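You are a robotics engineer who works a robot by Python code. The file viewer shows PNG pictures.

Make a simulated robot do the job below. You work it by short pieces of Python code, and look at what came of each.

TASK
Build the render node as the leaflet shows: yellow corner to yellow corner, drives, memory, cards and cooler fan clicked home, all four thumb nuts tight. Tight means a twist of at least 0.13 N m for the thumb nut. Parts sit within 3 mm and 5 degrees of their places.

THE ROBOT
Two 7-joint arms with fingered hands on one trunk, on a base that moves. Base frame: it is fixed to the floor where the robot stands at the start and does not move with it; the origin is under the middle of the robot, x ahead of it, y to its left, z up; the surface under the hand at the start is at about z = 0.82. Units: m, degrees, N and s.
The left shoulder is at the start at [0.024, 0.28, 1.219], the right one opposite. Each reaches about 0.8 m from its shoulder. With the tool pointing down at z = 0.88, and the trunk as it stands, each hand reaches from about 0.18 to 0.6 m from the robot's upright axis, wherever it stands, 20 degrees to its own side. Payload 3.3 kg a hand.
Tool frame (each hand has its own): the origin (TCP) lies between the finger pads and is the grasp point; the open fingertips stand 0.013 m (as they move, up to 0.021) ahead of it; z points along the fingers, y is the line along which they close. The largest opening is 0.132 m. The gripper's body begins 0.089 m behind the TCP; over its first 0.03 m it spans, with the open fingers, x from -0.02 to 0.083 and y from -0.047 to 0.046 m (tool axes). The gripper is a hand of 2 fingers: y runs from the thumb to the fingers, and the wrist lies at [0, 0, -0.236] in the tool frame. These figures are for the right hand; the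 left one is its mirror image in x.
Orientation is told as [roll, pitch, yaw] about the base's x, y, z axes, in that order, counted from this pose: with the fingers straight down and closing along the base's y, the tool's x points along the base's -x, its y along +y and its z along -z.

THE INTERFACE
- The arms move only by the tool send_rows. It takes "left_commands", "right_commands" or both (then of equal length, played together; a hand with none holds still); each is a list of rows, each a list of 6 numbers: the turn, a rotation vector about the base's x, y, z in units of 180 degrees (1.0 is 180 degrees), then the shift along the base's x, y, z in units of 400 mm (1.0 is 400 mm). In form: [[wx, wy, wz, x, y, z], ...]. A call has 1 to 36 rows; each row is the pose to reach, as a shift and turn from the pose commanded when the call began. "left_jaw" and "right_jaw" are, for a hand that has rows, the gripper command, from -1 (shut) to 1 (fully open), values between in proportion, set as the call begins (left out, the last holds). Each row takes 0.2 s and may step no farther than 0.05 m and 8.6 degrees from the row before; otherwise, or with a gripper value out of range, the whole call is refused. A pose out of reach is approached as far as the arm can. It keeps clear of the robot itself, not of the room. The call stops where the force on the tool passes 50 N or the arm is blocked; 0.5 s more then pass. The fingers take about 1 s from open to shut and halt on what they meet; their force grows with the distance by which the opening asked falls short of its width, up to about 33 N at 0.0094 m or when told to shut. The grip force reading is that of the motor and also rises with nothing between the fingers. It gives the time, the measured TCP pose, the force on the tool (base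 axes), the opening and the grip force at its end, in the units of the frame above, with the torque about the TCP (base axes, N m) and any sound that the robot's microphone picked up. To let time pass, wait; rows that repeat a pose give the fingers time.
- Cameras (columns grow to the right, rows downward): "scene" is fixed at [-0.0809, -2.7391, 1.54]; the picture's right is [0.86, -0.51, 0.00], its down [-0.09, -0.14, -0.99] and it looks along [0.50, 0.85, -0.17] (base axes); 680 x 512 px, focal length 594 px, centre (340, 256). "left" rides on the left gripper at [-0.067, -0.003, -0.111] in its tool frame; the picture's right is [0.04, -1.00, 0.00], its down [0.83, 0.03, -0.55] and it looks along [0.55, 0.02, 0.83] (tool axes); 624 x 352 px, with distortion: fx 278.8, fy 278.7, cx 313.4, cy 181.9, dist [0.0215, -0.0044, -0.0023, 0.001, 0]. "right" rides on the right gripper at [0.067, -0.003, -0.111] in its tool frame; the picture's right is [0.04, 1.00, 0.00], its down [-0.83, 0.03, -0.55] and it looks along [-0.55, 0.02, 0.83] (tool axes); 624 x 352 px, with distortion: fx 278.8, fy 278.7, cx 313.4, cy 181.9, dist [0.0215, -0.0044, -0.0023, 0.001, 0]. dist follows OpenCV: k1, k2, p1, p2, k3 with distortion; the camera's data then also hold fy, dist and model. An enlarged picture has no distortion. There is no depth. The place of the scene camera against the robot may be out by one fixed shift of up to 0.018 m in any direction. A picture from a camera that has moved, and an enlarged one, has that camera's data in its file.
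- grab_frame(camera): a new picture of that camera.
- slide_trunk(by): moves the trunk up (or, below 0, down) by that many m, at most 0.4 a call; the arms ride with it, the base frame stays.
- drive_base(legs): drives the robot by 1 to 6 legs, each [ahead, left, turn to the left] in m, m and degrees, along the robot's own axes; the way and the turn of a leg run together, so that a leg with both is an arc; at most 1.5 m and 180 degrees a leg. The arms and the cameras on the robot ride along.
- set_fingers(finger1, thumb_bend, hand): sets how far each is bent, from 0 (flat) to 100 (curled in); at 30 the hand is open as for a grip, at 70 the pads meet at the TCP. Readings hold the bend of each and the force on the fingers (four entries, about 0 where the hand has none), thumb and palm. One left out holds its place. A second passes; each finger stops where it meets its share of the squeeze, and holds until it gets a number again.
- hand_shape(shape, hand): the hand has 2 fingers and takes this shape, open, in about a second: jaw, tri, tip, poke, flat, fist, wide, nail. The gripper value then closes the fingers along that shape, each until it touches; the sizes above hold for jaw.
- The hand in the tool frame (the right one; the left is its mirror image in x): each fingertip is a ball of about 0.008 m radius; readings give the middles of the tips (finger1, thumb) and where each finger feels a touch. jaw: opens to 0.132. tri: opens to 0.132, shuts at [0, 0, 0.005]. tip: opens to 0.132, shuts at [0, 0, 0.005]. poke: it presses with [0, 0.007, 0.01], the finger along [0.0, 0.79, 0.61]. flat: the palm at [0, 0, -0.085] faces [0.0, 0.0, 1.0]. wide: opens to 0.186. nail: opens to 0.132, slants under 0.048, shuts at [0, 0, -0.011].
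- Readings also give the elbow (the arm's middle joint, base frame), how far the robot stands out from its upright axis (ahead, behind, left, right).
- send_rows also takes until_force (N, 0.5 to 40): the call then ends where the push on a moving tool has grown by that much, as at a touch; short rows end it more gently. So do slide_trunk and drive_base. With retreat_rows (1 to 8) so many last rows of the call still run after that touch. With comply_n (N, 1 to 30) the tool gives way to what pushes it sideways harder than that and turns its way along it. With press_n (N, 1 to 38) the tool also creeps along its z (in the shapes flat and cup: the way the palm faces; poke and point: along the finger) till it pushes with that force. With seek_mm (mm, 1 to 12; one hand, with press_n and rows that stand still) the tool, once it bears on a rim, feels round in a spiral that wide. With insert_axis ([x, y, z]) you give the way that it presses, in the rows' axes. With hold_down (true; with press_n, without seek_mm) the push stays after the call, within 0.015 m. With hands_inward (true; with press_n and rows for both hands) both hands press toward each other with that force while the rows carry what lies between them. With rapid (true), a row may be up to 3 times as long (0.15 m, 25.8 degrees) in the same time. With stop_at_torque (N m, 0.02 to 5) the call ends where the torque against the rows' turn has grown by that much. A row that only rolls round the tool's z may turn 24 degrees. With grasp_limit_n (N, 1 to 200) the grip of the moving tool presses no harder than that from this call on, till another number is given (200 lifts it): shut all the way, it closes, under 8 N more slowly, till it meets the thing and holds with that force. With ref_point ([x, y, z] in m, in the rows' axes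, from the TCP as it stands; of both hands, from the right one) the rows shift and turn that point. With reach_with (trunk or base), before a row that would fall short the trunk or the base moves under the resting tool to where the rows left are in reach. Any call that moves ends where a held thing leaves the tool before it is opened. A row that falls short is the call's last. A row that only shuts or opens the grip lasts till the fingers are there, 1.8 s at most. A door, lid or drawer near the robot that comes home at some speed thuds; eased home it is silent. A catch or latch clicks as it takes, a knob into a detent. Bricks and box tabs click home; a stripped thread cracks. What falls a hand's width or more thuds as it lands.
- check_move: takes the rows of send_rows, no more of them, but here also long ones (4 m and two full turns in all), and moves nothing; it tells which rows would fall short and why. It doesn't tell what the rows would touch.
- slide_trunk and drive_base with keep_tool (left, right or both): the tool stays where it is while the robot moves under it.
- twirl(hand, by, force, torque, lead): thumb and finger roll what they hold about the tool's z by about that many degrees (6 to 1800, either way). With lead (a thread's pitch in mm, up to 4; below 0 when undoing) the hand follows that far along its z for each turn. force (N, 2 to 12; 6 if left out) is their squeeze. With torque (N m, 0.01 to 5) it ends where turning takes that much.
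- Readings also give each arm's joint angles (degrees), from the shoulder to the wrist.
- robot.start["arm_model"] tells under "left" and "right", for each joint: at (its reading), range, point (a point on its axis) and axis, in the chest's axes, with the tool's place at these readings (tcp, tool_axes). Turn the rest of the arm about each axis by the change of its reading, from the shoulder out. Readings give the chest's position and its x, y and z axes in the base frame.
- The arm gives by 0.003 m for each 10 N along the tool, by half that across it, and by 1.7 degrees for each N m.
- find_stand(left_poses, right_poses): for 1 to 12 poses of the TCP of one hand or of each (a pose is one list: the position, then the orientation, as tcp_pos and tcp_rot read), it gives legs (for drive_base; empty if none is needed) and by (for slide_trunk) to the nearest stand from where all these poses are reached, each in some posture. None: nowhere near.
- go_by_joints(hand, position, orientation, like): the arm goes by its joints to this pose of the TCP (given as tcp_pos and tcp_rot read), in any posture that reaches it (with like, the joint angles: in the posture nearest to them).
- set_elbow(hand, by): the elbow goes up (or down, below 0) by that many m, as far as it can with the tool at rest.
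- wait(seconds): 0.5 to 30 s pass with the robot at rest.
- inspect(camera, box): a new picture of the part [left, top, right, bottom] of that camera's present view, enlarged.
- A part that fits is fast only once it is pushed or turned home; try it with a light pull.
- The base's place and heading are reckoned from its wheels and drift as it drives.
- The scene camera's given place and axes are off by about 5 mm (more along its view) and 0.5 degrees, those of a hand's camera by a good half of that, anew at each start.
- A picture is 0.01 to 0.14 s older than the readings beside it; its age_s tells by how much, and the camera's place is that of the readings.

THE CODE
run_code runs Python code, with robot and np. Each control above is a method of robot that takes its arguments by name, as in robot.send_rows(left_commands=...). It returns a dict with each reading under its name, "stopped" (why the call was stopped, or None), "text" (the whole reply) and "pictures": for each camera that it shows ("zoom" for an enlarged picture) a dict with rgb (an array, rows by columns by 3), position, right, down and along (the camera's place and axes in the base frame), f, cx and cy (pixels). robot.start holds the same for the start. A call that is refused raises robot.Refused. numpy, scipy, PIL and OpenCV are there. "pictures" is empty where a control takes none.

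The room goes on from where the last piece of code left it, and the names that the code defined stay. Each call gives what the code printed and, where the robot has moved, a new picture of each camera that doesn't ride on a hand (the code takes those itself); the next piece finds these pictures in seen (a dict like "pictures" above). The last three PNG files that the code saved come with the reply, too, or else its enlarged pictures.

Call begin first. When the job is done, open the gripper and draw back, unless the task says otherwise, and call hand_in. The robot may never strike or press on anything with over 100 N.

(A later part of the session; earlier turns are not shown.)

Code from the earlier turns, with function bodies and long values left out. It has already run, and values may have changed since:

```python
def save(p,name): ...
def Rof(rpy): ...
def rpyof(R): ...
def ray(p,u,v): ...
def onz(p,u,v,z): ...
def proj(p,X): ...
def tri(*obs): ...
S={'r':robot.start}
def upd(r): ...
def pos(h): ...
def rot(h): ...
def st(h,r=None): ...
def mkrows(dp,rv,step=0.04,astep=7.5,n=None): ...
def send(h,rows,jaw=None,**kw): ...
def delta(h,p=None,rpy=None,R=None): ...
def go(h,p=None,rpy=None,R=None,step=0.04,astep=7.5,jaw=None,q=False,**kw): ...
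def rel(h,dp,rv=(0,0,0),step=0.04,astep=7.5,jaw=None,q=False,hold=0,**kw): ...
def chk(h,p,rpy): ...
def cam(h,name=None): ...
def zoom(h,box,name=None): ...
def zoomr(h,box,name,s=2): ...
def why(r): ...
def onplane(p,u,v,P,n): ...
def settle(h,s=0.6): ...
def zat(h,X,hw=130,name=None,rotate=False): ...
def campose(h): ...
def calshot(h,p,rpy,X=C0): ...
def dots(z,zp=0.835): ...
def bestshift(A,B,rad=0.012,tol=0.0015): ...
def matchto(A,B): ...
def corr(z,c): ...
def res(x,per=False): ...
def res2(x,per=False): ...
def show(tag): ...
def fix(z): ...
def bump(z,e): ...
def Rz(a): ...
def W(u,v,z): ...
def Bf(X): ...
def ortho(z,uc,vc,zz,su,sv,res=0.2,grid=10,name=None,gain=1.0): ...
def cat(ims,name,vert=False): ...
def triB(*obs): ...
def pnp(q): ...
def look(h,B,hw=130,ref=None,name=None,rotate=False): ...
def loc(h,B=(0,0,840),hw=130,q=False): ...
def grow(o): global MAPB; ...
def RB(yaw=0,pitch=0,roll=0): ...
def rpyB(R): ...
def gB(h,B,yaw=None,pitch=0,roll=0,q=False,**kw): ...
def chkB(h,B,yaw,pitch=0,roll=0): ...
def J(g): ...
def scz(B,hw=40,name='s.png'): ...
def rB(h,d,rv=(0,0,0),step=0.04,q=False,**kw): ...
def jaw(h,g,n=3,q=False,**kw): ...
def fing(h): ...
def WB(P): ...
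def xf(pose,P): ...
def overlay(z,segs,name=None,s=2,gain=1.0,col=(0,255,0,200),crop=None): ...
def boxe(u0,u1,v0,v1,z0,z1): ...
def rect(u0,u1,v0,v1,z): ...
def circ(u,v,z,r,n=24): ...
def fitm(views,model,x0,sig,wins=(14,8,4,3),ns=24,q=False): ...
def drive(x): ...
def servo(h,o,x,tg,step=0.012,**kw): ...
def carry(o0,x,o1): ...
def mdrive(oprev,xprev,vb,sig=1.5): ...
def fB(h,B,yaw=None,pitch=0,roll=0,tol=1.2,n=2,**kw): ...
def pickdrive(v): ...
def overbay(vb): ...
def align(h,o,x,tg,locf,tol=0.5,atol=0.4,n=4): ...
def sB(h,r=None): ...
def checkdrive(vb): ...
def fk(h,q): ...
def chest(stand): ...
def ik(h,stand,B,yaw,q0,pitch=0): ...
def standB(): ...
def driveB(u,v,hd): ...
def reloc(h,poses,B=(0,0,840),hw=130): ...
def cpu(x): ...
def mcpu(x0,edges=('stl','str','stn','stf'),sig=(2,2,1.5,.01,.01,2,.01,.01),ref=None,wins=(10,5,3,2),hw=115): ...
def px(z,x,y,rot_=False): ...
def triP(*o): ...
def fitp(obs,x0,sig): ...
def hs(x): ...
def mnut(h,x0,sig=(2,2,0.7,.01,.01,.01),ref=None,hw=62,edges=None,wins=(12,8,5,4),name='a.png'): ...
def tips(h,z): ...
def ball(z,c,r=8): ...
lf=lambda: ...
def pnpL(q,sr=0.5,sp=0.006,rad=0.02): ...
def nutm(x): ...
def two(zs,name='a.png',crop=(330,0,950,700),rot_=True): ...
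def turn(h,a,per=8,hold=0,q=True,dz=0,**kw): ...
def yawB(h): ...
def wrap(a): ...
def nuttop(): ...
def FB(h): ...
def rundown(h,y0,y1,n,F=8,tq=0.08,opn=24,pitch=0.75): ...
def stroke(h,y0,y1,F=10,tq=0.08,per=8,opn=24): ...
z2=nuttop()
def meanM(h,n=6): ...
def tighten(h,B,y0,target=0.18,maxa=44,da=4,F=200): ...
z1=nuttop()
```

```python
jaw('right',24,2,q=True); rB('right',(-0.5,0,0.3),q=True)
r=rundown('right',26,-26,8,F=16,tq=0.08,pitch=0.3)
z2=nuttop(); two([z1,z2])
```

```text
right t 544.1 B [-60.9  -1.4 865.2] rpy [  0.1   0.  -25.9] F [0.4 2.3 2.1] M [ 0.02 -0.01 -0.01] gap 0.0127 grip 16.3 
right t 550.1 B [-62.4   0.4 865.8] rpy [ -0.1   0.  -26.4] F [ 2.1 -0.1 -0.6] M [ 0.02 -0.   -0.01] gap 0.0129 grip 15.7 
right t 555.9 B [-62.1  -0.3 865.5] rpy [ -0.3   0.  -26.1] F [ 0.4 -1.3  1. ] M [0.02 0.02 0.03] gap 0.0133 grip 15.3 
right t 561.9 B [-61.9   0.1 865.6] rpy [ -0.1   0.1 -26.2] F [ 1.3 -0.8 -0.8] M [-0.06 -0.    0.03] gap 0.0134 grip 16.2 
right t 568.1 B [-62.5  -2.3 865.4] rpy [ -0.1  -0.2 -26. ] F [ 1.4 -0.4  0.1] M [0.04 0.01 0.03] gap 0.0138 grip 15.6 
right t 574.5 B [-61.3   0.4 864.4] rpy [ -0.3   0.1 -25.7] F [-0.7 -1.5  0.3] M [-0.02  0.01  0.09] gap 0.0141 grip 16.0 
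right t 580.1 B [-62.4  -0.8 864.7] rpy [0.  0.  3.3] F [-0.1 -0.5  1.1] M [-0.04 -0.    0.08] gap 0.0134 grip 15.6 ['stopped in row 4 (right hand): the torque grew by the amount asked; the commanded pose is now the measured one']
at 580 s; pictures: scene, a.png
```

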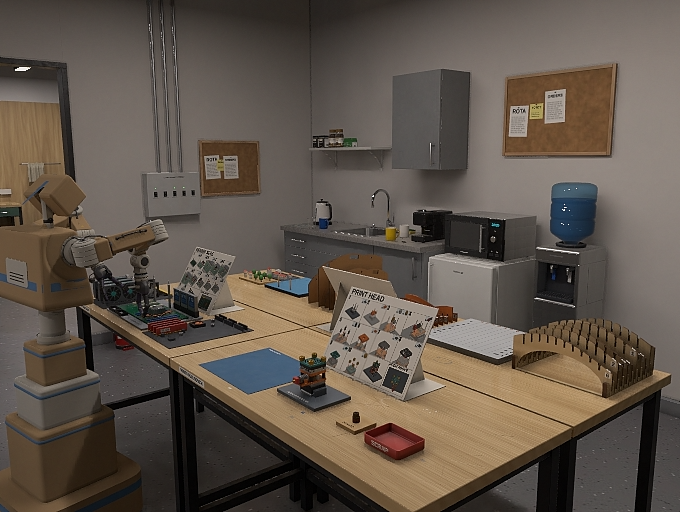

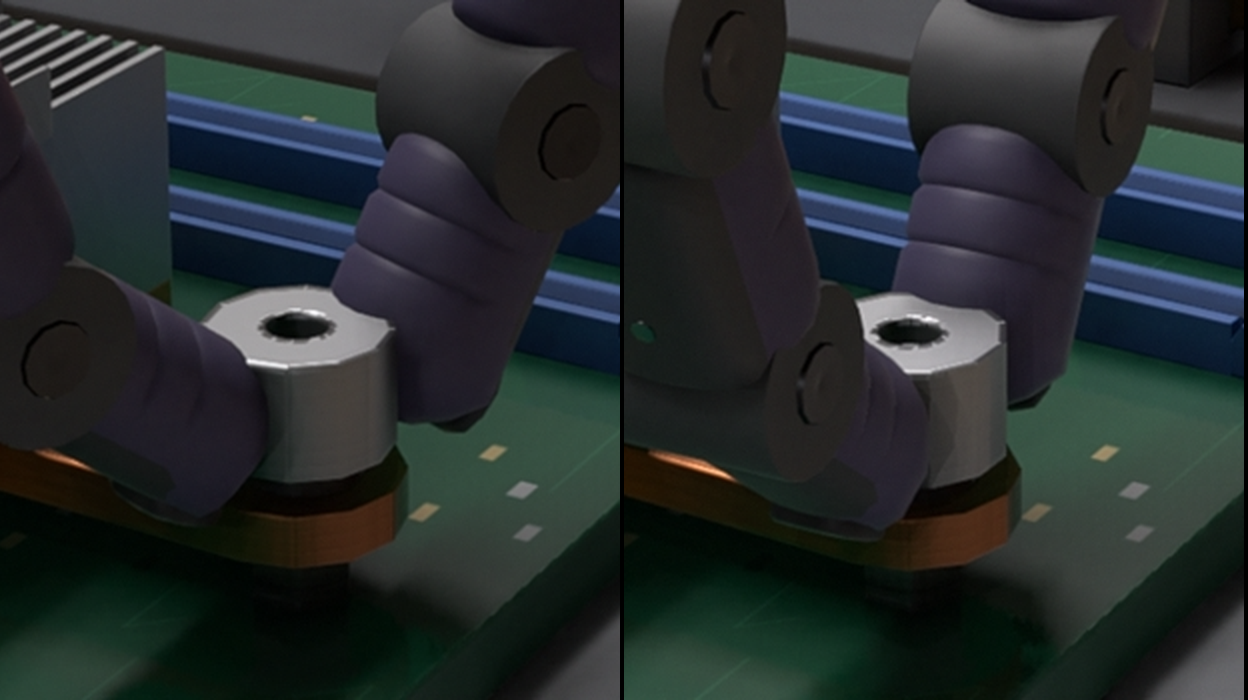

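```python
m=tighten('right',(-62,0,864.5),24,maxa=48)
z1=nuttop(); two([z2,z1])
```

```text
right t 583.9 B [-64.2   0.4 864.8] rpy [ 0.  0. 24.] F [ 0.2  0.9 -0.2] M [-0.02 -0.01  0.  ] gap 0.025 grip 0.1 
zero [ 0.003 -0.001 -0.006]
right t 589.5 B [-63.7  -0.1 863.3] rpy [ 0.1  0.  23.9] F [ 0.  -1.3 -0.9] M [ 0.02  0.01 -0.09] gap 0.0128 grip 33.3 
4 yaw 19.8 Mz 0.031 F [-1.1 -0.4  1.1] grip 15.1 gap 0.013 None []
8 yaw 15.9 Mz 0.016 F [ 1.  -0.8 -0.2] grip 14.6 gap 0.0133 None []
12 yaw 11.9 Mz 0.054 F [-1.8 -2.3 -0. ] grip 32.9 gap 0.0135 None []
16 yaw 8.0 Mz 0.109 F [-0.2 -3.   0.4] grip 32.9 gap 0.0135 None []
20 yaw 4.1 Mz 0.126 F [ 1.5 -0.2  0. ] grip 33.2 gap 0.0135 None []
24 yaw 0.2 Mz 0.129 F [-0.6  0.7 -0.3] grip 33.2 gap 0.0135 None []
28 yaw -4.0 Mz 0.126 F [ 1.4 -0.8  0.2] grip 33.1 gap 0.0135 None []
32 yaw -8.0 Mz 0.149 F [ 1.7 -0.9 -0.3] grip 33.2 gap 0.0135 None []
36 yaw -12.3 Mz 0.141 F [ 1.4 -0.4 -0.2] grip 32.5 gap 0.0135 None []
40 yaw -15.9 Mz 0.222 F [-1.7 -0.1  0.5] grip 33.2 gap 0.0136 None []
at 620 s; pictures: scene, a.png
```

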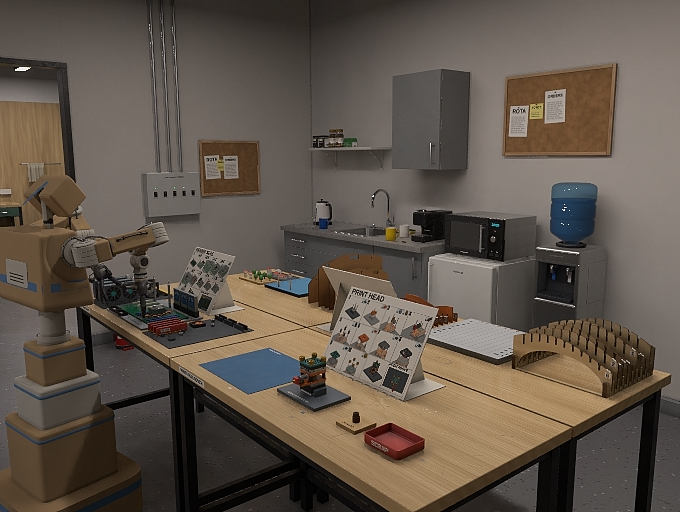

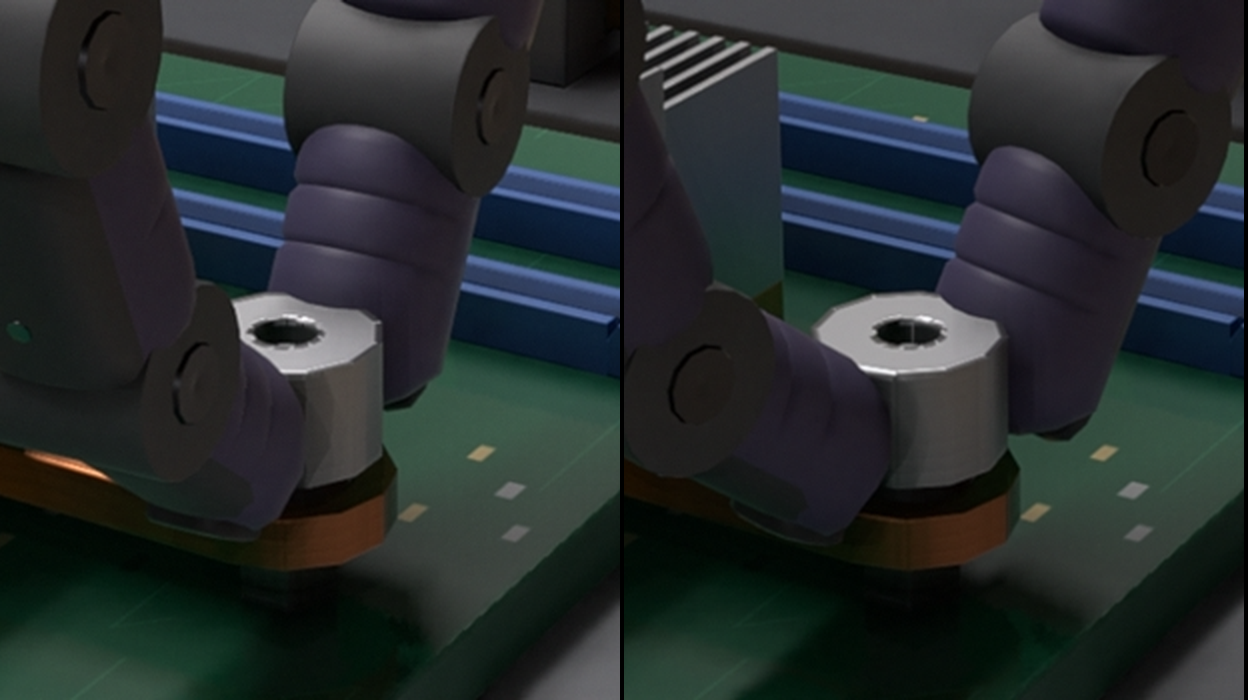

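```python
M,F=meanM('right',8); print(M.round(3),F.round(1)); fing('right')
za=look('right',(-62,0,865),62)
r=turn('right',-2,per=1,stop_at_torque=0.08); M,F=meanM('right',8); print(M.round(3),F.round(1),r['stopped']); fing('right')
zb=look('right',(-62,0,865),62); two([za,zb],rot_=False)
```

```text
[0.086 0.036 0.204] [-2.4  0.2  0.2]
{'right_finger_gap': 0.0137, 'right_bend': [68.0, 66.0], 'right_finger forces': [31.7, 0.0, 0.0, 0.1, 30.9, 0.1], 'right_fingertips': [[-0.0005, 0.0116, 0.0042], [0.0, -0.0139, 0.0046]], 'right_touch': [[-0.0002, 0.0083, 0.0064], [-0.0008, -0.0091, 0.0039]]}
[0.094 0.044 0.22 ] [ 0.8 -1.  -3. ] None
{'right_finger_gap': 0.0139, 'right_bend': [68.0, 66.0], 'right_finger forces': [31.5, 0.1, 0.1, 0.0, 31.7, 0.0], 'right_fingertips': [[-0.0005, 0.0116, 0.0042], [0.0, -0.0139, 0.0046]], 'right_touch': [[-0.0021, 0.008, 0.007], [0.0006, -0.0091, 0.0033]]}
at 629 s; pictures: scene, a.png
```

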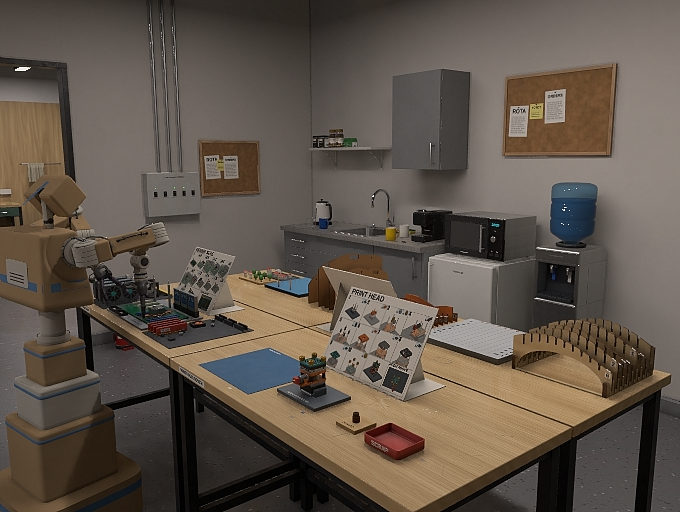

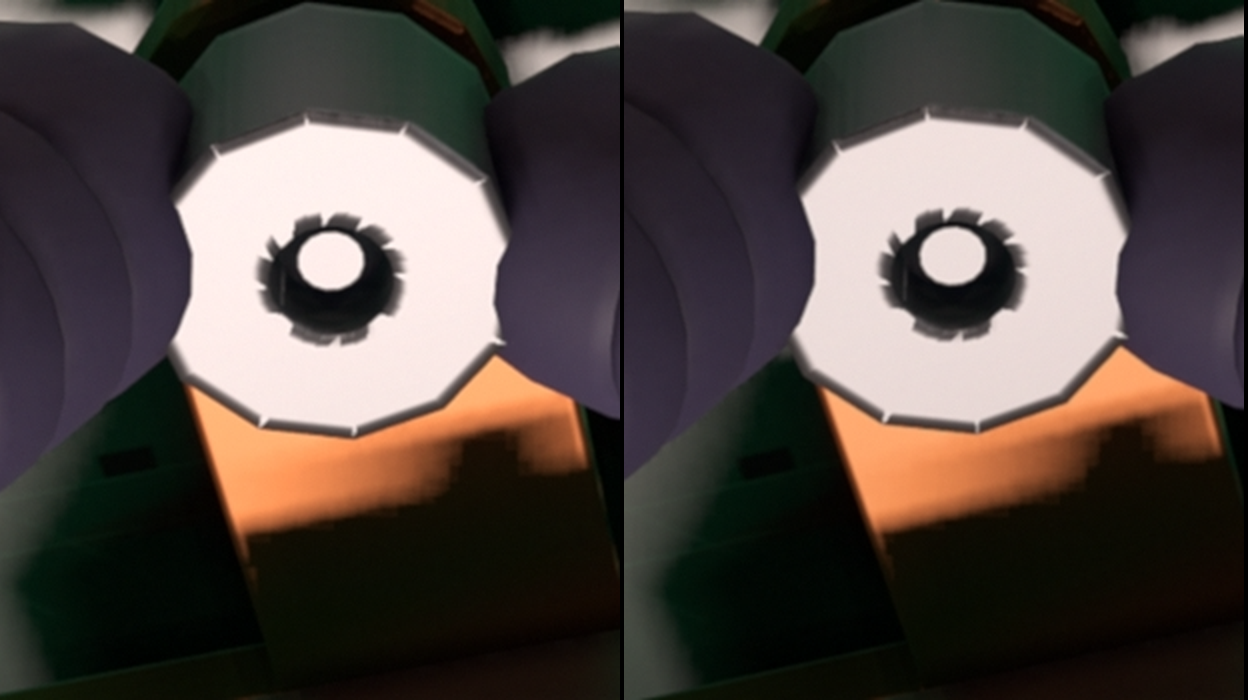

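```python
jaw('right',28,3,q=True); rB('right',(0,0,45),step=0.01,q=True)
def picknut(h,u,v,yaw,ztop=837.5):
    fB(h,(u,v,862),yaw,jaw=J(31),step=0.02); settle(h)
    o,x=mnut(h,np.array([u,v,ztop,0,0,0]),sig=(3,3,0.4,.01,.01,.01),wins=(30,20,12,6,4))
    d=np.r_[x[:2],ztop+5]-Bf(o['tcp']); rB(h,d,step=0.004,q=True); settle(h)
    o,x=mnut(h,x,sig=(2,2,0.4,.01,.01,.01),wins=(20,12,6,4))
    d=np.r_[x[:2],x[2]+1.6]-Bf(o['tcp']); r=rB(h,d,step=0.0007,until_force=2.5); settle(h)
    o,x=mnut(h,x,sig=(2,2,0.4,.01,.01,.01),wins=(20,12,6,4)); fing(h)
    return o,x
gB('right',(-26.5,-311.5,905),90,q=True)
o,xn=picknut('right',-26.5,-311.5,90)
```

```text
right t 638.1 B [ -26.4 -311.7  863.5] rpy [-0.3 -0.2 90.2] F [-0.   0.4 -0.9] M [ 0.    0.01 -0.02] gap 0.0326 grip 0.1 
nut [ -24.56 -315.1   842.76    0.     -0.      0.  ] tcp [ -25.54 -311.71  862.87]
nut [ -25.33 -314.91  841.74    0.     -0.      0.  ] tcp [ -27.01 -315.31  843.99]
right t 641.6 B [ -25.7 -314.2  842. ] rpy [-0.3 -0.2 90.2] F [ 0.4 -0.7 -0.6] M [ 0.03 -0.01 -0.03] gap 0.0326 grip 0.0 
nut [ -24.58 -315.43  841.38    0.     -0.      0.  ] tcp [ -25.51 -314.61  842.22]
{'right_finger_gap': 0.0326, 'right_bend': [61.0, 60.0], 'right_finger forces': [0.0, 0.1, 0.1, 0.0, 0.1, 0.0], 'right_fingertips': [[-0.0003, 0.0232, 0.0048], [0.0004, -0.024, 0.0038]], 'right_touch': [[-0.0021, 0.008, 0.007], [0.0006, -0.0091, 0.0033]]}
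at 642 s; pictures: scene, a.png
```

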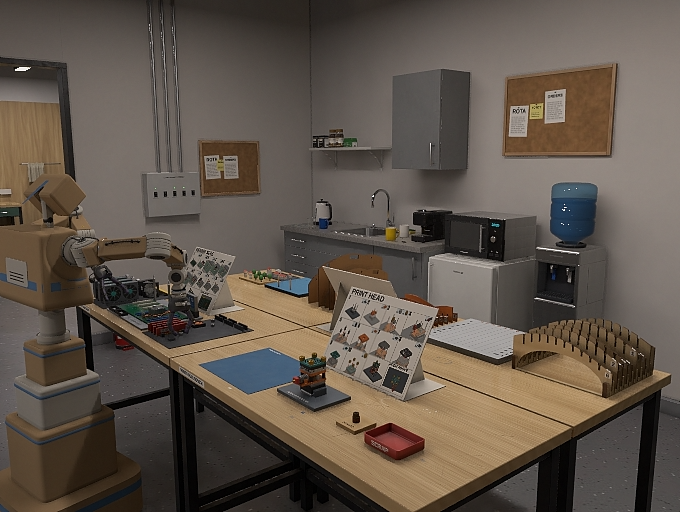

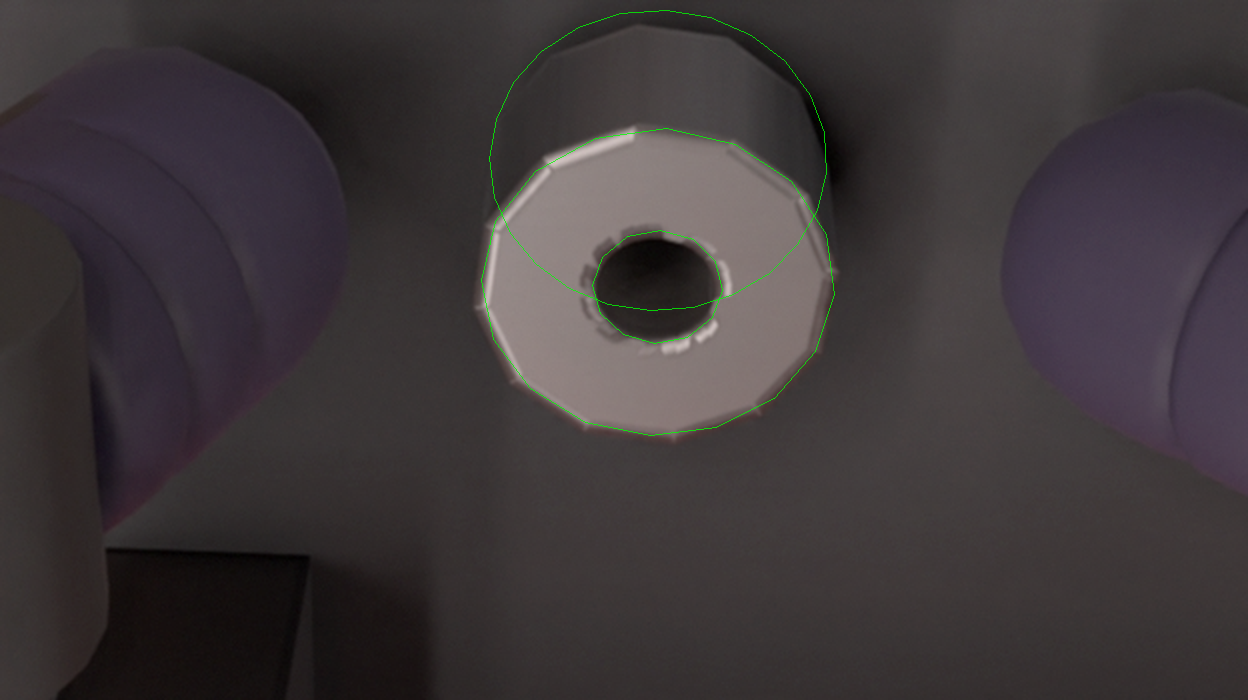

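```python
def nutm(x):
    e={}
    for nm,r,n in (('o',x[6],16),('i',2.97,12)):
        c=xf(x,circ(0,0,0,r,n))
        for i in range(n): e[nm+str(i)]=(c[i],c[i+1])
    return e
SN=(3,3,0.001,.001,.001,.001,0.5)
def mnut(h,x0,sig=SN,ref=None,hw=62,edges=None,wins=(12,8,5,4),name='a.png'):
    z=look(h,x0[:3],hw,ref); e=edges or ['o%d'%i for i in range(16)]
    x=fitm([(z,e)],nutm,x0,sig,wins=wins,ns=5,q=True); print('nut',x.round(2),'tcp',Bf(z['tcp']).round(2))
    overlay(z,list(nutm(x).values())+[xf(x,circ(0,0,-11,8.6))],name,gain=1.2); return z,x
def picknut(h,u,v,yaw,ztop=837.5):
    fB(h,(u,v,862),yaw,jaw=J(31),step=0.02); settle(h)
    o,x=mnut(h,np.array([u,v,ztop,0,0,0,8.2]),wins=(30,20,12,6,4))
    d=np.r_[x[:2],ztop+5]-Bf(o['tcp']); rB(h,d,step=0.004,q=True); settle(h)
    return lownut(h,x)
def lownut(h,x):
    o,x=mnut(h,x,wins=(20,12,6,4))
    d=np.r_[x[:2],x[2]+1.6]-Bf(o['tcp']); r=rB(h,d,step=0.0007,until_force=2.5); settle(h)
    o,x=mnut(h,x,wins=(20,12,6,4)); fing(h)
    return o,x
o,xn=lownut('right',np.array([-24.6,-313,837.5,0,0,0,8.3]))
```

```text
nut [ -24.67 -313.17  837.5     0.     -0.      0.      8.36] tcp [ -25.51 -314.61  842.22]
right t 643.8 B [ -24.  -313.3  839.3] rpy [-0.3 -0.2 90.2] F [-0.3  0.8  0.9] M [ 0.03 -0.03  0.01] gap 0.0326 grip 0.1 
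nut [ -23.92 -313.65  837.5     0.     -0.      0.      8.36] tcp [ -23.45 -313.57  839.35]
{'right_finger_gap': 0.0326, 'right_bend': [61.0, 60.0], 'right_finger forces': [0.0, 0.0, 0.0, 0.0, 0.0, 0.0], 'right_fingertips': [[-0.0003, 0.0232, 0.0048], [0.0004, -0.024, 0.0038]], 'right_touch': [[-0.0021, 0.008, 0.007], [0.0006, -0.0091, 0.0033]]}
at 644 s; pictures: scene, a.png
```

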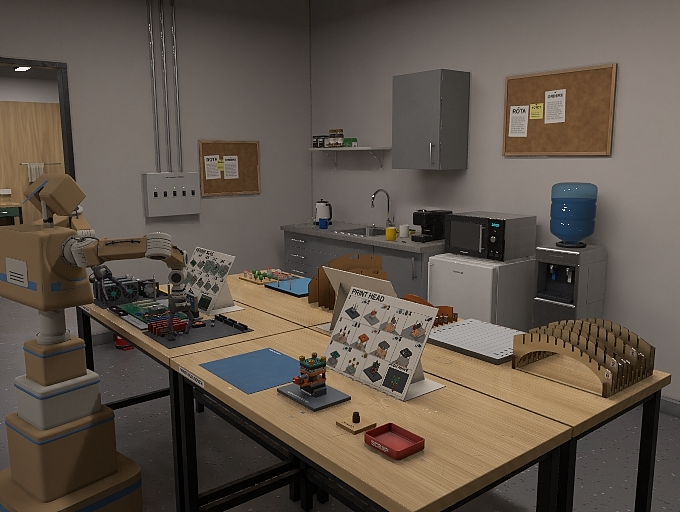

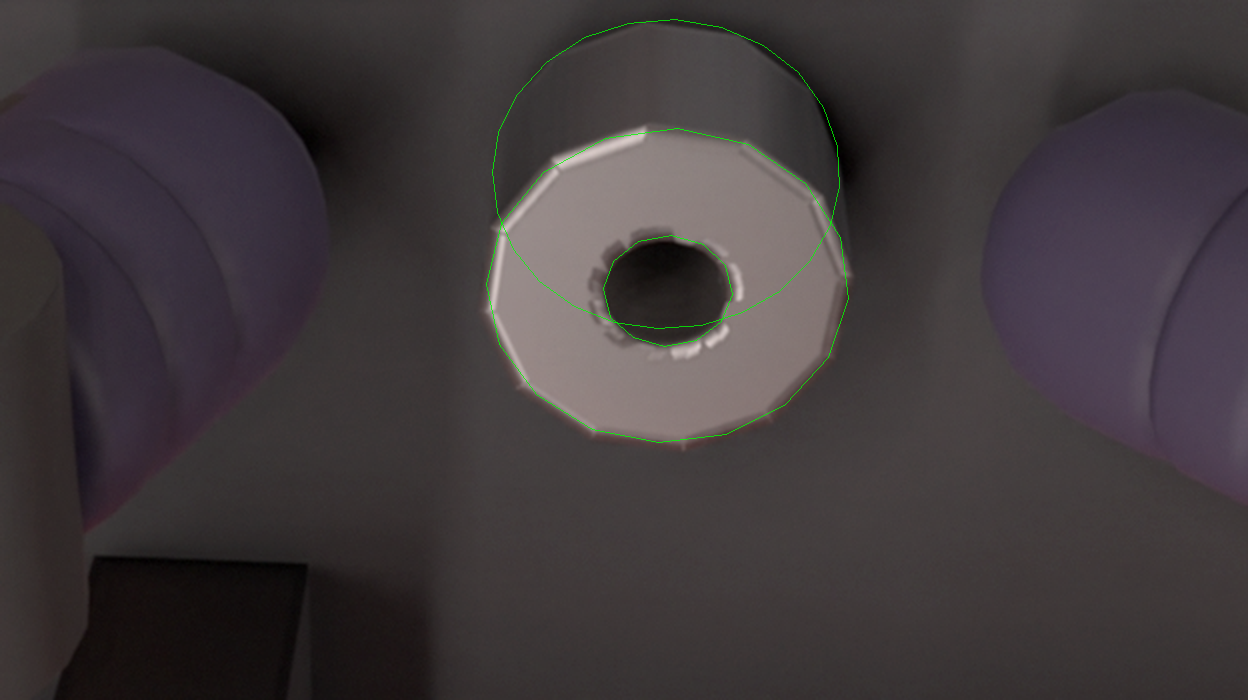

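```python
jaw('right',0,4,grasp_limit_n=6); fing('right')
EN=['o%d'%i for i in (0,1,2,13,14,15,5,6,7,8,9,10)]
def ring(yaw): 
    k=int(round(yaw/22.5)); return ['o%d'%((i+k)%16) for i in (0,1,14,15,6,7,8,9)]
o,xn=mnut('right',xn,edges=ring(90))
rB('right',(0,0,8),step=0.002,q=True); rB('right',(0,0,65),step=0.012,q=True)
gB('left',(-30,140,940),125,35,q=True)
gB('right',(55,-110,915),0,step=0.02,astep=5,q=True); gB('right',(62,0,905),0,step=0.015,q=True); fB('right',(62,0,884),0,step=0.006); settle('right'); fing('right')
lf=lambda: loc('right',(55,0,840),260)
o2=lf(); xn=carry(o,xn,o2); o=o2; xn[5]=0; print(xn)
o,xn=mnut('right',xn,edges=ring(0),ref=o)
ol=pnpL(look('left',(30,70,840),130)); zb=look('left',(62,0,872),52,ol,'b.png',True)
print('stud',(np.array([623,351])-proj(zb,W(62,0,863.5))[0])*2+.5,'nut',(np.array([623,351])-proj(zb,W(*xn[:3]))[0])*2+.5)
```

```text
right t 646.0 B [ -24.1 -313.3  839.3] rpy [-0.3 -0.2 90.2] F [-0.  -0.1 -0.5] M [-0.01  0.01 -0.01] gap 0.0168 grip 6.1 
{'right_finger_gap': 0.0168, 'right_bend': [67.0, 65.0], 'right_finger forces': [4.1, 0.0, 0.1, 0.0, 4.1, 0.0], 'right_fingertips': [[-0.0003, 0.014, 0.0042], [0.0005, -0.0152, 0.0035]], 'right_touch': [[0.0006, 0.008, 0.0041], [-0.001, -0.008, 0.0043]]}
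nut [ -23.75 -313.28  837.5     0.     -0.      0.      8.44] tcp [ -23.45 -313.62  839.3 ]
right t 660.1 B [ 60.7   0.1 886.6] rpy [-0.6  0.1  0. ] F [ 1.2 -0.2 -0.3] M [-0.   -0.02  0.  ] gap 0.0172 grip 5.6 
{'right_finger_gap': 0.0172, 'right_bend': [67.0, 65.0], 'right_finger forces': [3.9, 0.1, 0.1, 0.0, 3.9, 0.0], 'right_fingertips': [[-0.0003, 0.014, 0.0042], [0.0005, -0.0152, 0.0035]], 'right_touch': [[-0.0004, 0.0091, 0.0037], [0.0001, -0.0081, 0.0046]]}
pnp n 22 rms 0.13 e [ 0.69 -0.42 -0.47] [-0.04  0.03  0.06] tcpB [ 62.01  -0.03 885.68] rpy [-0.61  0.16  0.05]
[ 62.3366   0.2569 883.875   -0.5356   0.0823   0.       8.4434]
nut [ 62.39   0.16 883.87  -0.54   0.08   0.     7.99] tcp [ 62.01  -0.03 885.68]
L pnp 19 25 rms 0.14 [-4.2  4.3 -2. ] [ 0.33 -0.02  0.02]
stud [615.507  376.0318] nut [605.9378 174.7132]
at 661 s; pictures: scene, a.png, b.png
```

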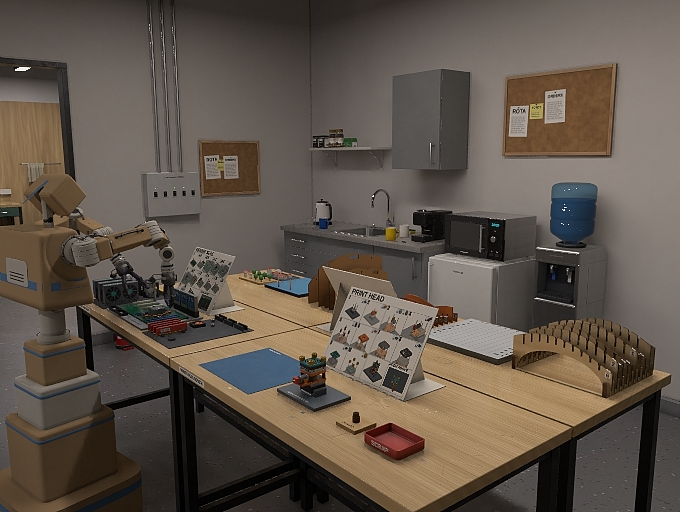

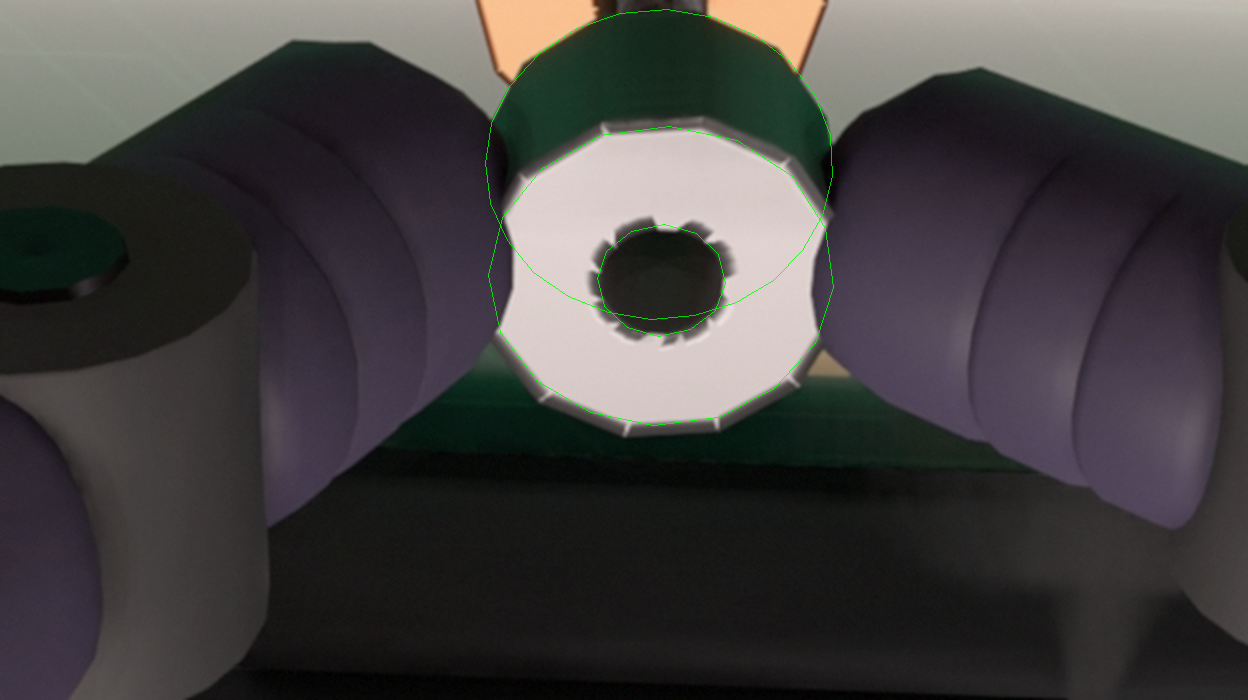

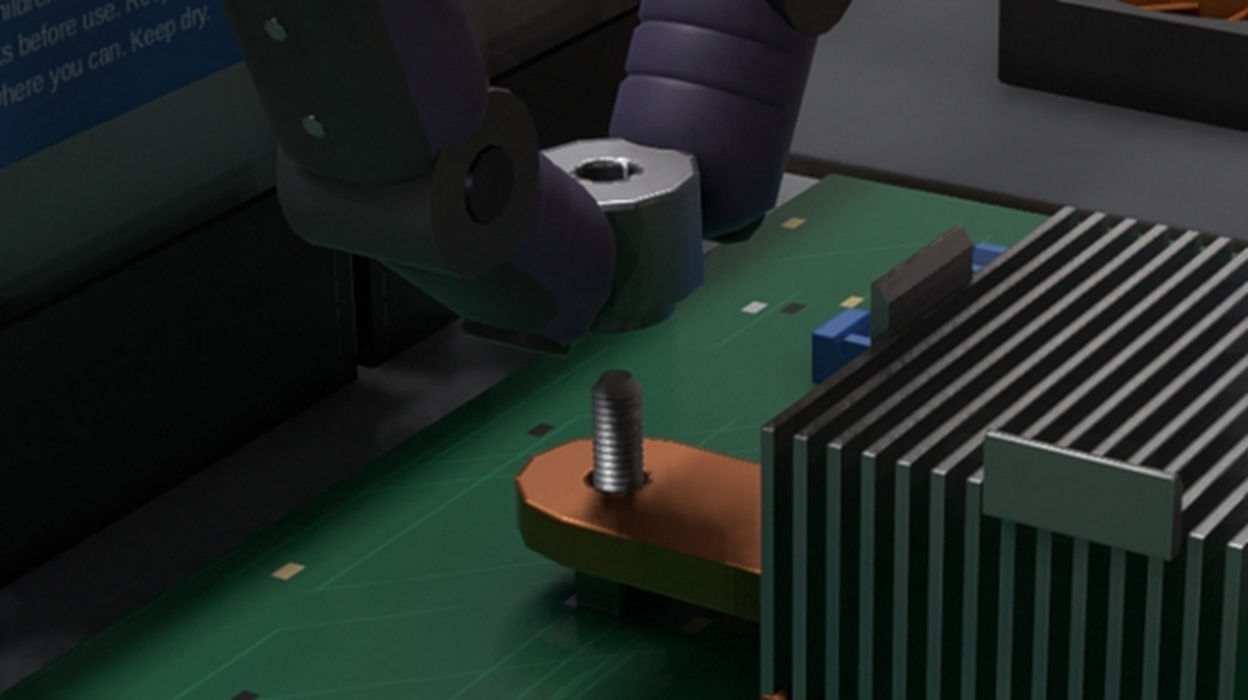

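```python
xn[:3]+=[-0.25,0,0.45]
o,xn=align('right',o,xn,[62,0,880],lf,tol=0.4,atol=0.7,n=6)
r=rB('right',(0,0,-14),step=0.0007,until_force=2.5); settle('right'); sB('right')
o2=lf(); x=carry(o,xn,o2); print(x)
def nuttop(): return look('left',(62,0,868),52,ol)
z1=nuttop(); two([zb,z1])
```

```text
move [-0.15 -0.17 -4.33] [ 0.54 -0.08 -0.  ]
pnp n 23 rms 0.14 e [-0.02  0.72  0.69] [ 0.01  0.02 -0.02] tcpB [ 62.45  -0.31 881.64] rpy [-0.25 -0.08  0.06]
  part [ 62.59  -0.11 880.29  -0.17  -0.16   0.  ]
move [-0.5   0.09 -0.25] [ 0.15  0.13 -0.  ]
pnp n 22 rms 0.27 e [-0.01  0.01  0.85] [0.04 0.06 0.06] tcpB [ 61.22   0.41 881.29] rpy [0.39 0.03 0.06]
  part [ 61.36   0.63 879.94   0.47  -0.05   0.  ]
move [ 0.55 -0.52  0.05] [-0.4   0.04 -0.  ]
pnp n 23 rms 0.14 e [ 0.24 -0.64  0.1 ] [-0.03  0.    0.  ] tcpB [ 61.83  -0.35 881.89] rpy [-0.29  0.06  0.08]
  part [ 61.97  -0.15 880.53  -0.21  -0.02   0.02]
right t 668.6 B [ 61.1  -0.3 868.8] rpy [-0.3  0.1  0. ] F [-1.5  0.   1.2] M [-0.    0.04  0.01] gap 0.0169 grip 6.5 ['stopped in row 20  (touch)']
right t 669.2 B [ 61.1  -0.3 868.7] rpy [-0.3  0.1  0.1] F [-1.6 -1.3  1.2] M [-0.01  0.03 -0.02] gap 0.0169 grip 6.3 
pnp n 19 rms 0.15 e [ 0.25 -0.19  0.21] [-0.02  0.02 -0.01] tcpB [ 61.88  -0.53 869.7 ] rpy [-0.34  0.04  0.06]
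[ 62.0209  -0.3307 868.3433  -0.2601  -0.0453   0.0073   7.9862]
at 669 s; pictures: scene, a.png
```

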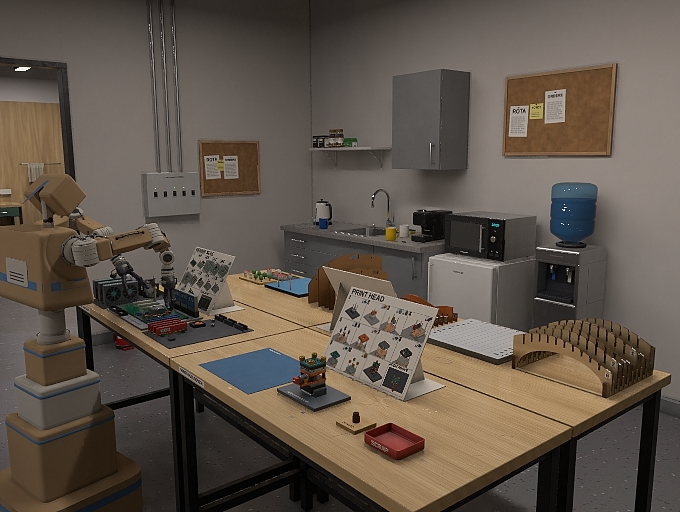

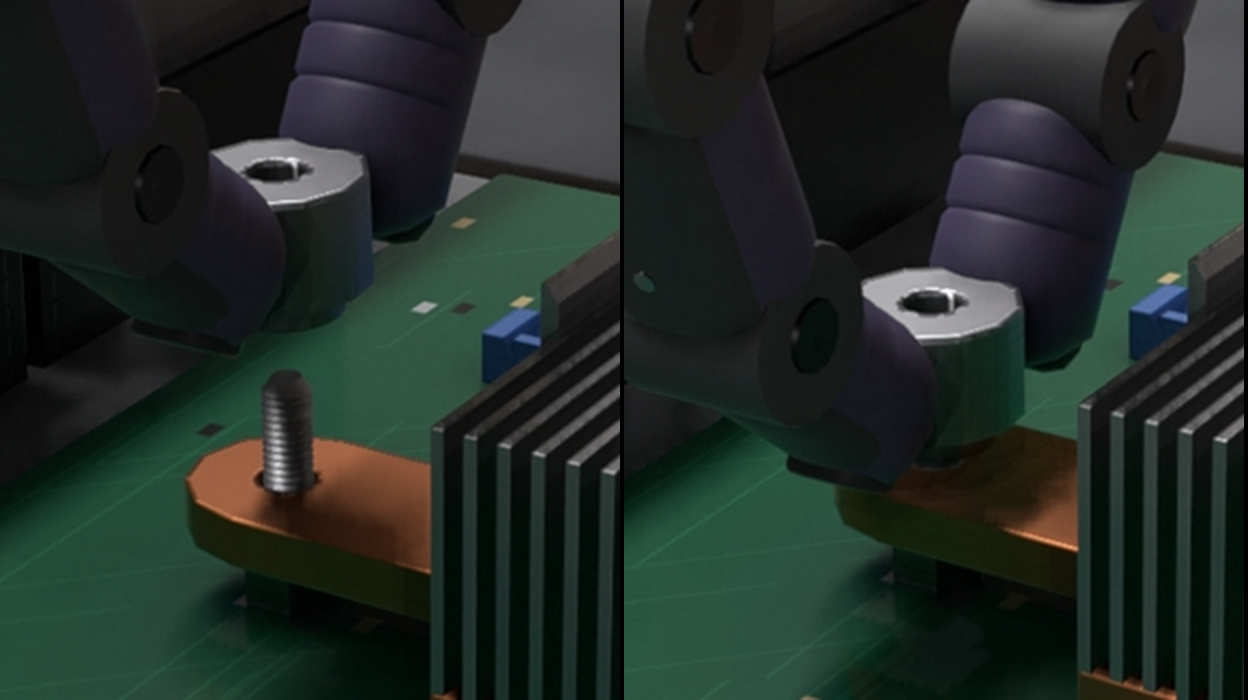

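```python
r=turn('right',-27,per=4,stop_at_torque=0.08,q=False); jaw('right',24,2,q=True); rB('right',(0,0,-0.8),q=True)
r=rundown('right',27,-27,24,F=14,tq=0.08,pitch=0.55)
z2=nuttop(); two([z1,z2])
```

```text
right t 671.0 B [ 60.7  -0.2 868.8] rpy [ -0.2   0.1 -27. ] F [0.2 0.7 0.2] M [0.   0.   0.02] gap 0.0168 grip 6.0 
right t 677.2 B [ 61.3  -1.3 867.5] rpy [ -0.1   0.2 -27.3] F [-2.1 -1.2  0.1] M [ 0.01 -0.    0.02] gap 0.0119 grip 14.2 
right t 683.0 B [ 61.3  -1.6 868. ] rpy [ -0.3   0.  -27.1] F [ 0.6 -0.2 -0.8] M [ 0.    0.   -0.03] gap 0.0121 grip 6.2 
right t 689.5 B [ 61.5   0.3 868.4] rpy [ -0.3   0.  -27.2] F [ 2.1 -1.6 -2.6] M [ 0.01 -0.03  0.  ] gap 0.0121 grip 14.0 
right t 696.4 B [ 62.    0.1 867.1] rpy [ -0.1   0.3 -27.2] F [-1.3  0.3 -0.1] M [0.03 0.01 0.04] gap 0.0116 grip 7.1 
right t 702.1 B [ 62.7  -0.3 867.3] rpy [ -0.5   0.  -27.2] F [-3.5  0.8 -0.2] M [ 0.04 -0.01  0.01] gap 0.011 grip 14.3 
right t 708.1 B [ 60.8  -2.1 868.3] rpy [ -0.2   0.2 -26.8] F [ 0.2  0.4 -0.2] M [ 0.03 -0.01  0.02] gap 0.0143 grip 6.2 
right t 714.6 B [ 60.3  -0.5 869.4] rpy [ -0.2   0.1 -27.3] F [-1.9 -0.1  0.4] M [-0.01  0.01  0.04] gap 0.0134 grip 6.1 
right t 720.5 B [ 60.9  -1.2 866.7] rpy [  0.1   0.2 -27.5] F [-0.   3.2 -2.4] M [ 0.03 -0.05  0.02] gap 0.0123 grip 13.9 
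right t 727.0 B [ 62.9  -0.6 867.3] rpy [ -0.1   0.3 -27.3] F [-0.9  2.8  0.1] M [ 0.03 -0.02 -0.01] gap 0.0108 grip 13.8 
right t 732.8 B [ 62.3  -0.6 868.3] rpy [ -0.3  -0.1 -27.3] F [0.2 0.9 0.5] M [-0.   -0.03  0.01] gap 0.0134 grip 6.5 
right t 739.4 B [ 59.6   0.9 867.4] rpy [ -0.2   0.2 -26.8] F [ 0.8  0.5 -1.9] M [ 0.03 -0.03  0.04] gap 0.0144 grip 7.0 
right t 745.6 B [ 61.3   0.8 868.8] rpy [ -0.4   0.2 -27.1] F [ 0.3 -0.1 -0.3] M [0.01 0.02 0.01] gap 0.0127 grip 14.4 
right t 752.7 B [ 61.4  -0.6 867. ] rpy [  0.    0.1 -27.3] F [4.  1.1 0.4] M [ 0.06 -0.02  0.02] gap 0.0133 grip 13.8 
right t 758.4 B [ 61.6  -0.9 866.1] rpy [ -0.3   0.2 -26.7] F [ 1.4 -1.1  0.3] M [-0.02  0.    0.04] gap 0.0115 grip 6.7 
right t 764.3 B [ 62.1  -0.9 866.2] rpy [  0.1   0.2 -27.5] F [ 2.  -0.8  0.5] M [ 0.03 -0.    0.03] gap 0.0131 grip 13.9 
right t 769.9 B [ 62.    0.3 865.7] rpy [ -0.4   0.  -27.1] F [-0.6  0.7 -0.4] M [-0.01 -0.01  0.04] gap 0.0138 grip 13.3 
right t 775.9 B [ 61.5  -0.8 866.5] rpy [ -0.3   0.3 -26.8] F [-2.   0.1  0. ] M [-0.04  0.03  0.  ] gap 0.0134 grip 14.1 
right t 781.3 B [ 62.7  -0.6 865.3] rpy [ -0.2   0.3 -27.3] F [-1.8  1.2  0.2] M [-0.02  0.02 -0.02] gap 0.0135 grip 13.9 
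right t 787.4 B [ 61.6  -0.8 865.9] rpy [ -0.3   0.3 -27.1] F [-0.6 -0.  -0.5] M [-0.02 -0.04  0.  ] gap 0.0134 grip 12.2 
right t 793.8 B [ 61.6  -0.2 866.4] rpy [ -0.2   0.1 -27.1] F [-0.3  2.8  0.3] M [0.03 0.01 0.05] gap 0.0123 grip 6.1 
right t 799.5 B [ 61.3  -0.1 865.9] rpy [ -0.1   0.1 -27. ] F [ 1.8 -1.1  0.2] M [0.01 0.01 0.01] gap 0.0113 grip 6.7 
right t 805.1 B [ 61.    0.  866.3] rpy [ -0.4   0.  -27.2] F [ 0.6 -0.1 -0.3] M [-0.01  0.   -0.03] gap 0.014 grip 14.6 
right t 811.2 B [ 61.9   1.  865.8] rpy [ -0.3   0.2 -27. ] F [-0.8 -0.5  0.8] M [ 0.02 -0.02  0.05] gap 0.0125 grip 6.5 
right t 816.9 B [ 62.1   0.8 865.7] rpy [ -0.3   0.3 -27.5] F [ 1.3  0.2 -0.4] M [0.01 0.02 0.04] gap 0.0143 grip 13.6
at 819 s; pictures: scene, a.png
```

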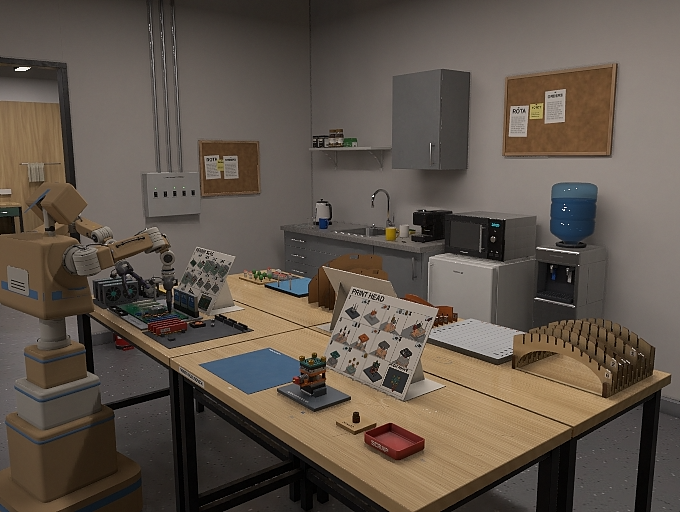

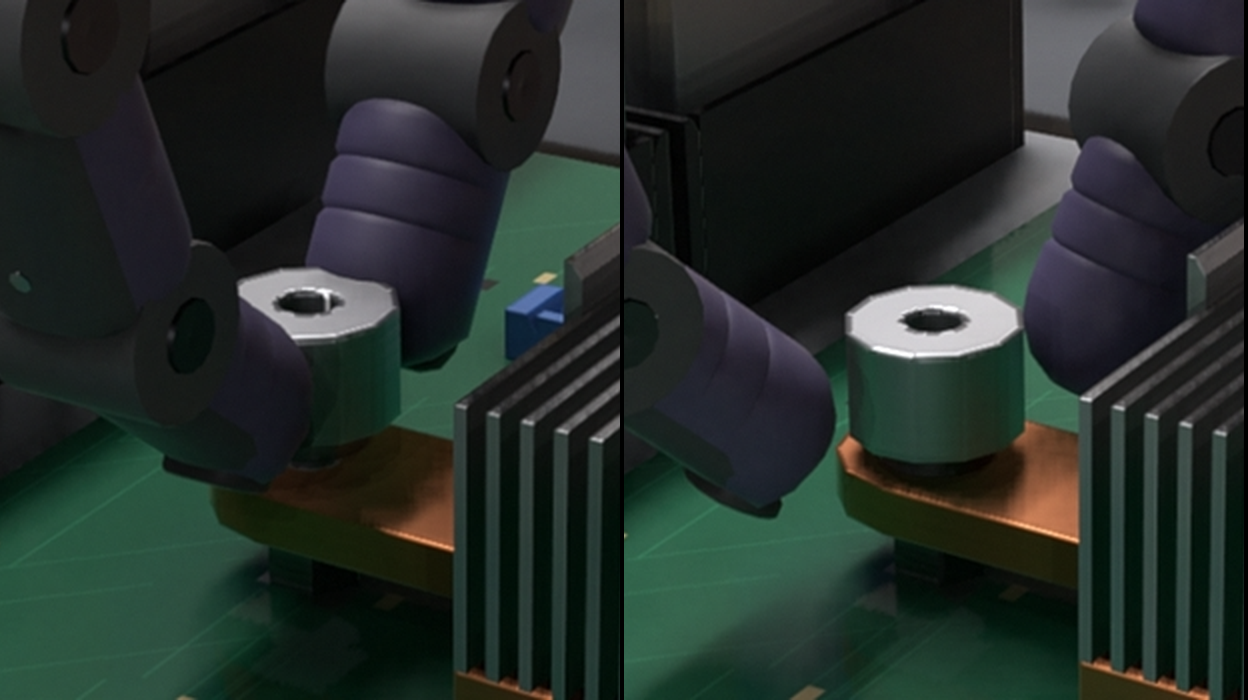

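```python
print(S['r']['chest position'],S['r']['trunk travel left (down, up)'],S['r']['right_joint angles'])
r=rundown('right',27,-27,16,F=16,tq=0.08,pitch=0.5)
z1=nuttop(); two([z2,z1])
```

```text
[0.1341, -0.0636, 1.1606] [-0.444, 0.317] [104.3, 2.1, -115.5, 61.4, -73.7, 22.7, 98.8]
right t 823.1 B [ 61.1  -0.  865.3] rpy [ -0.2   0.1 -26.8] F [1.  0.2 0. ] M [0.   0.01 0.02] gap 0.0137 grip 15.9 
right t 829.2 B [ 61.2  -0.4 866.2] rpy [ -0.3   0.1 -27.1] F [ 1.1 -0.6  0.2] M [ 0.01 -0.01  0.03] gap 0.0136 grip 9.6 
right t 835.4 B [ 61.9  -1.5 866.2] rpy [ -0.2   0.2 -27.3] F [-2.9 -1.7  1. ] M [0.01 0.04 0.09] gap 0.0125 grip 15.8 
right t 842.9 B [ 61.2  -0.4 865. ] rpy [ -0.1   0.4 -17.7] F [-0.6  0.7 -0.2] M [-0.01 -0.01  0.04] gap 0.0113 grip 16.3 ['stopped in row 7 (right hand): the torque grew by the amount asked; the commanded pose is now the measured one']
at 843 s; pictures: scene, a.png
```

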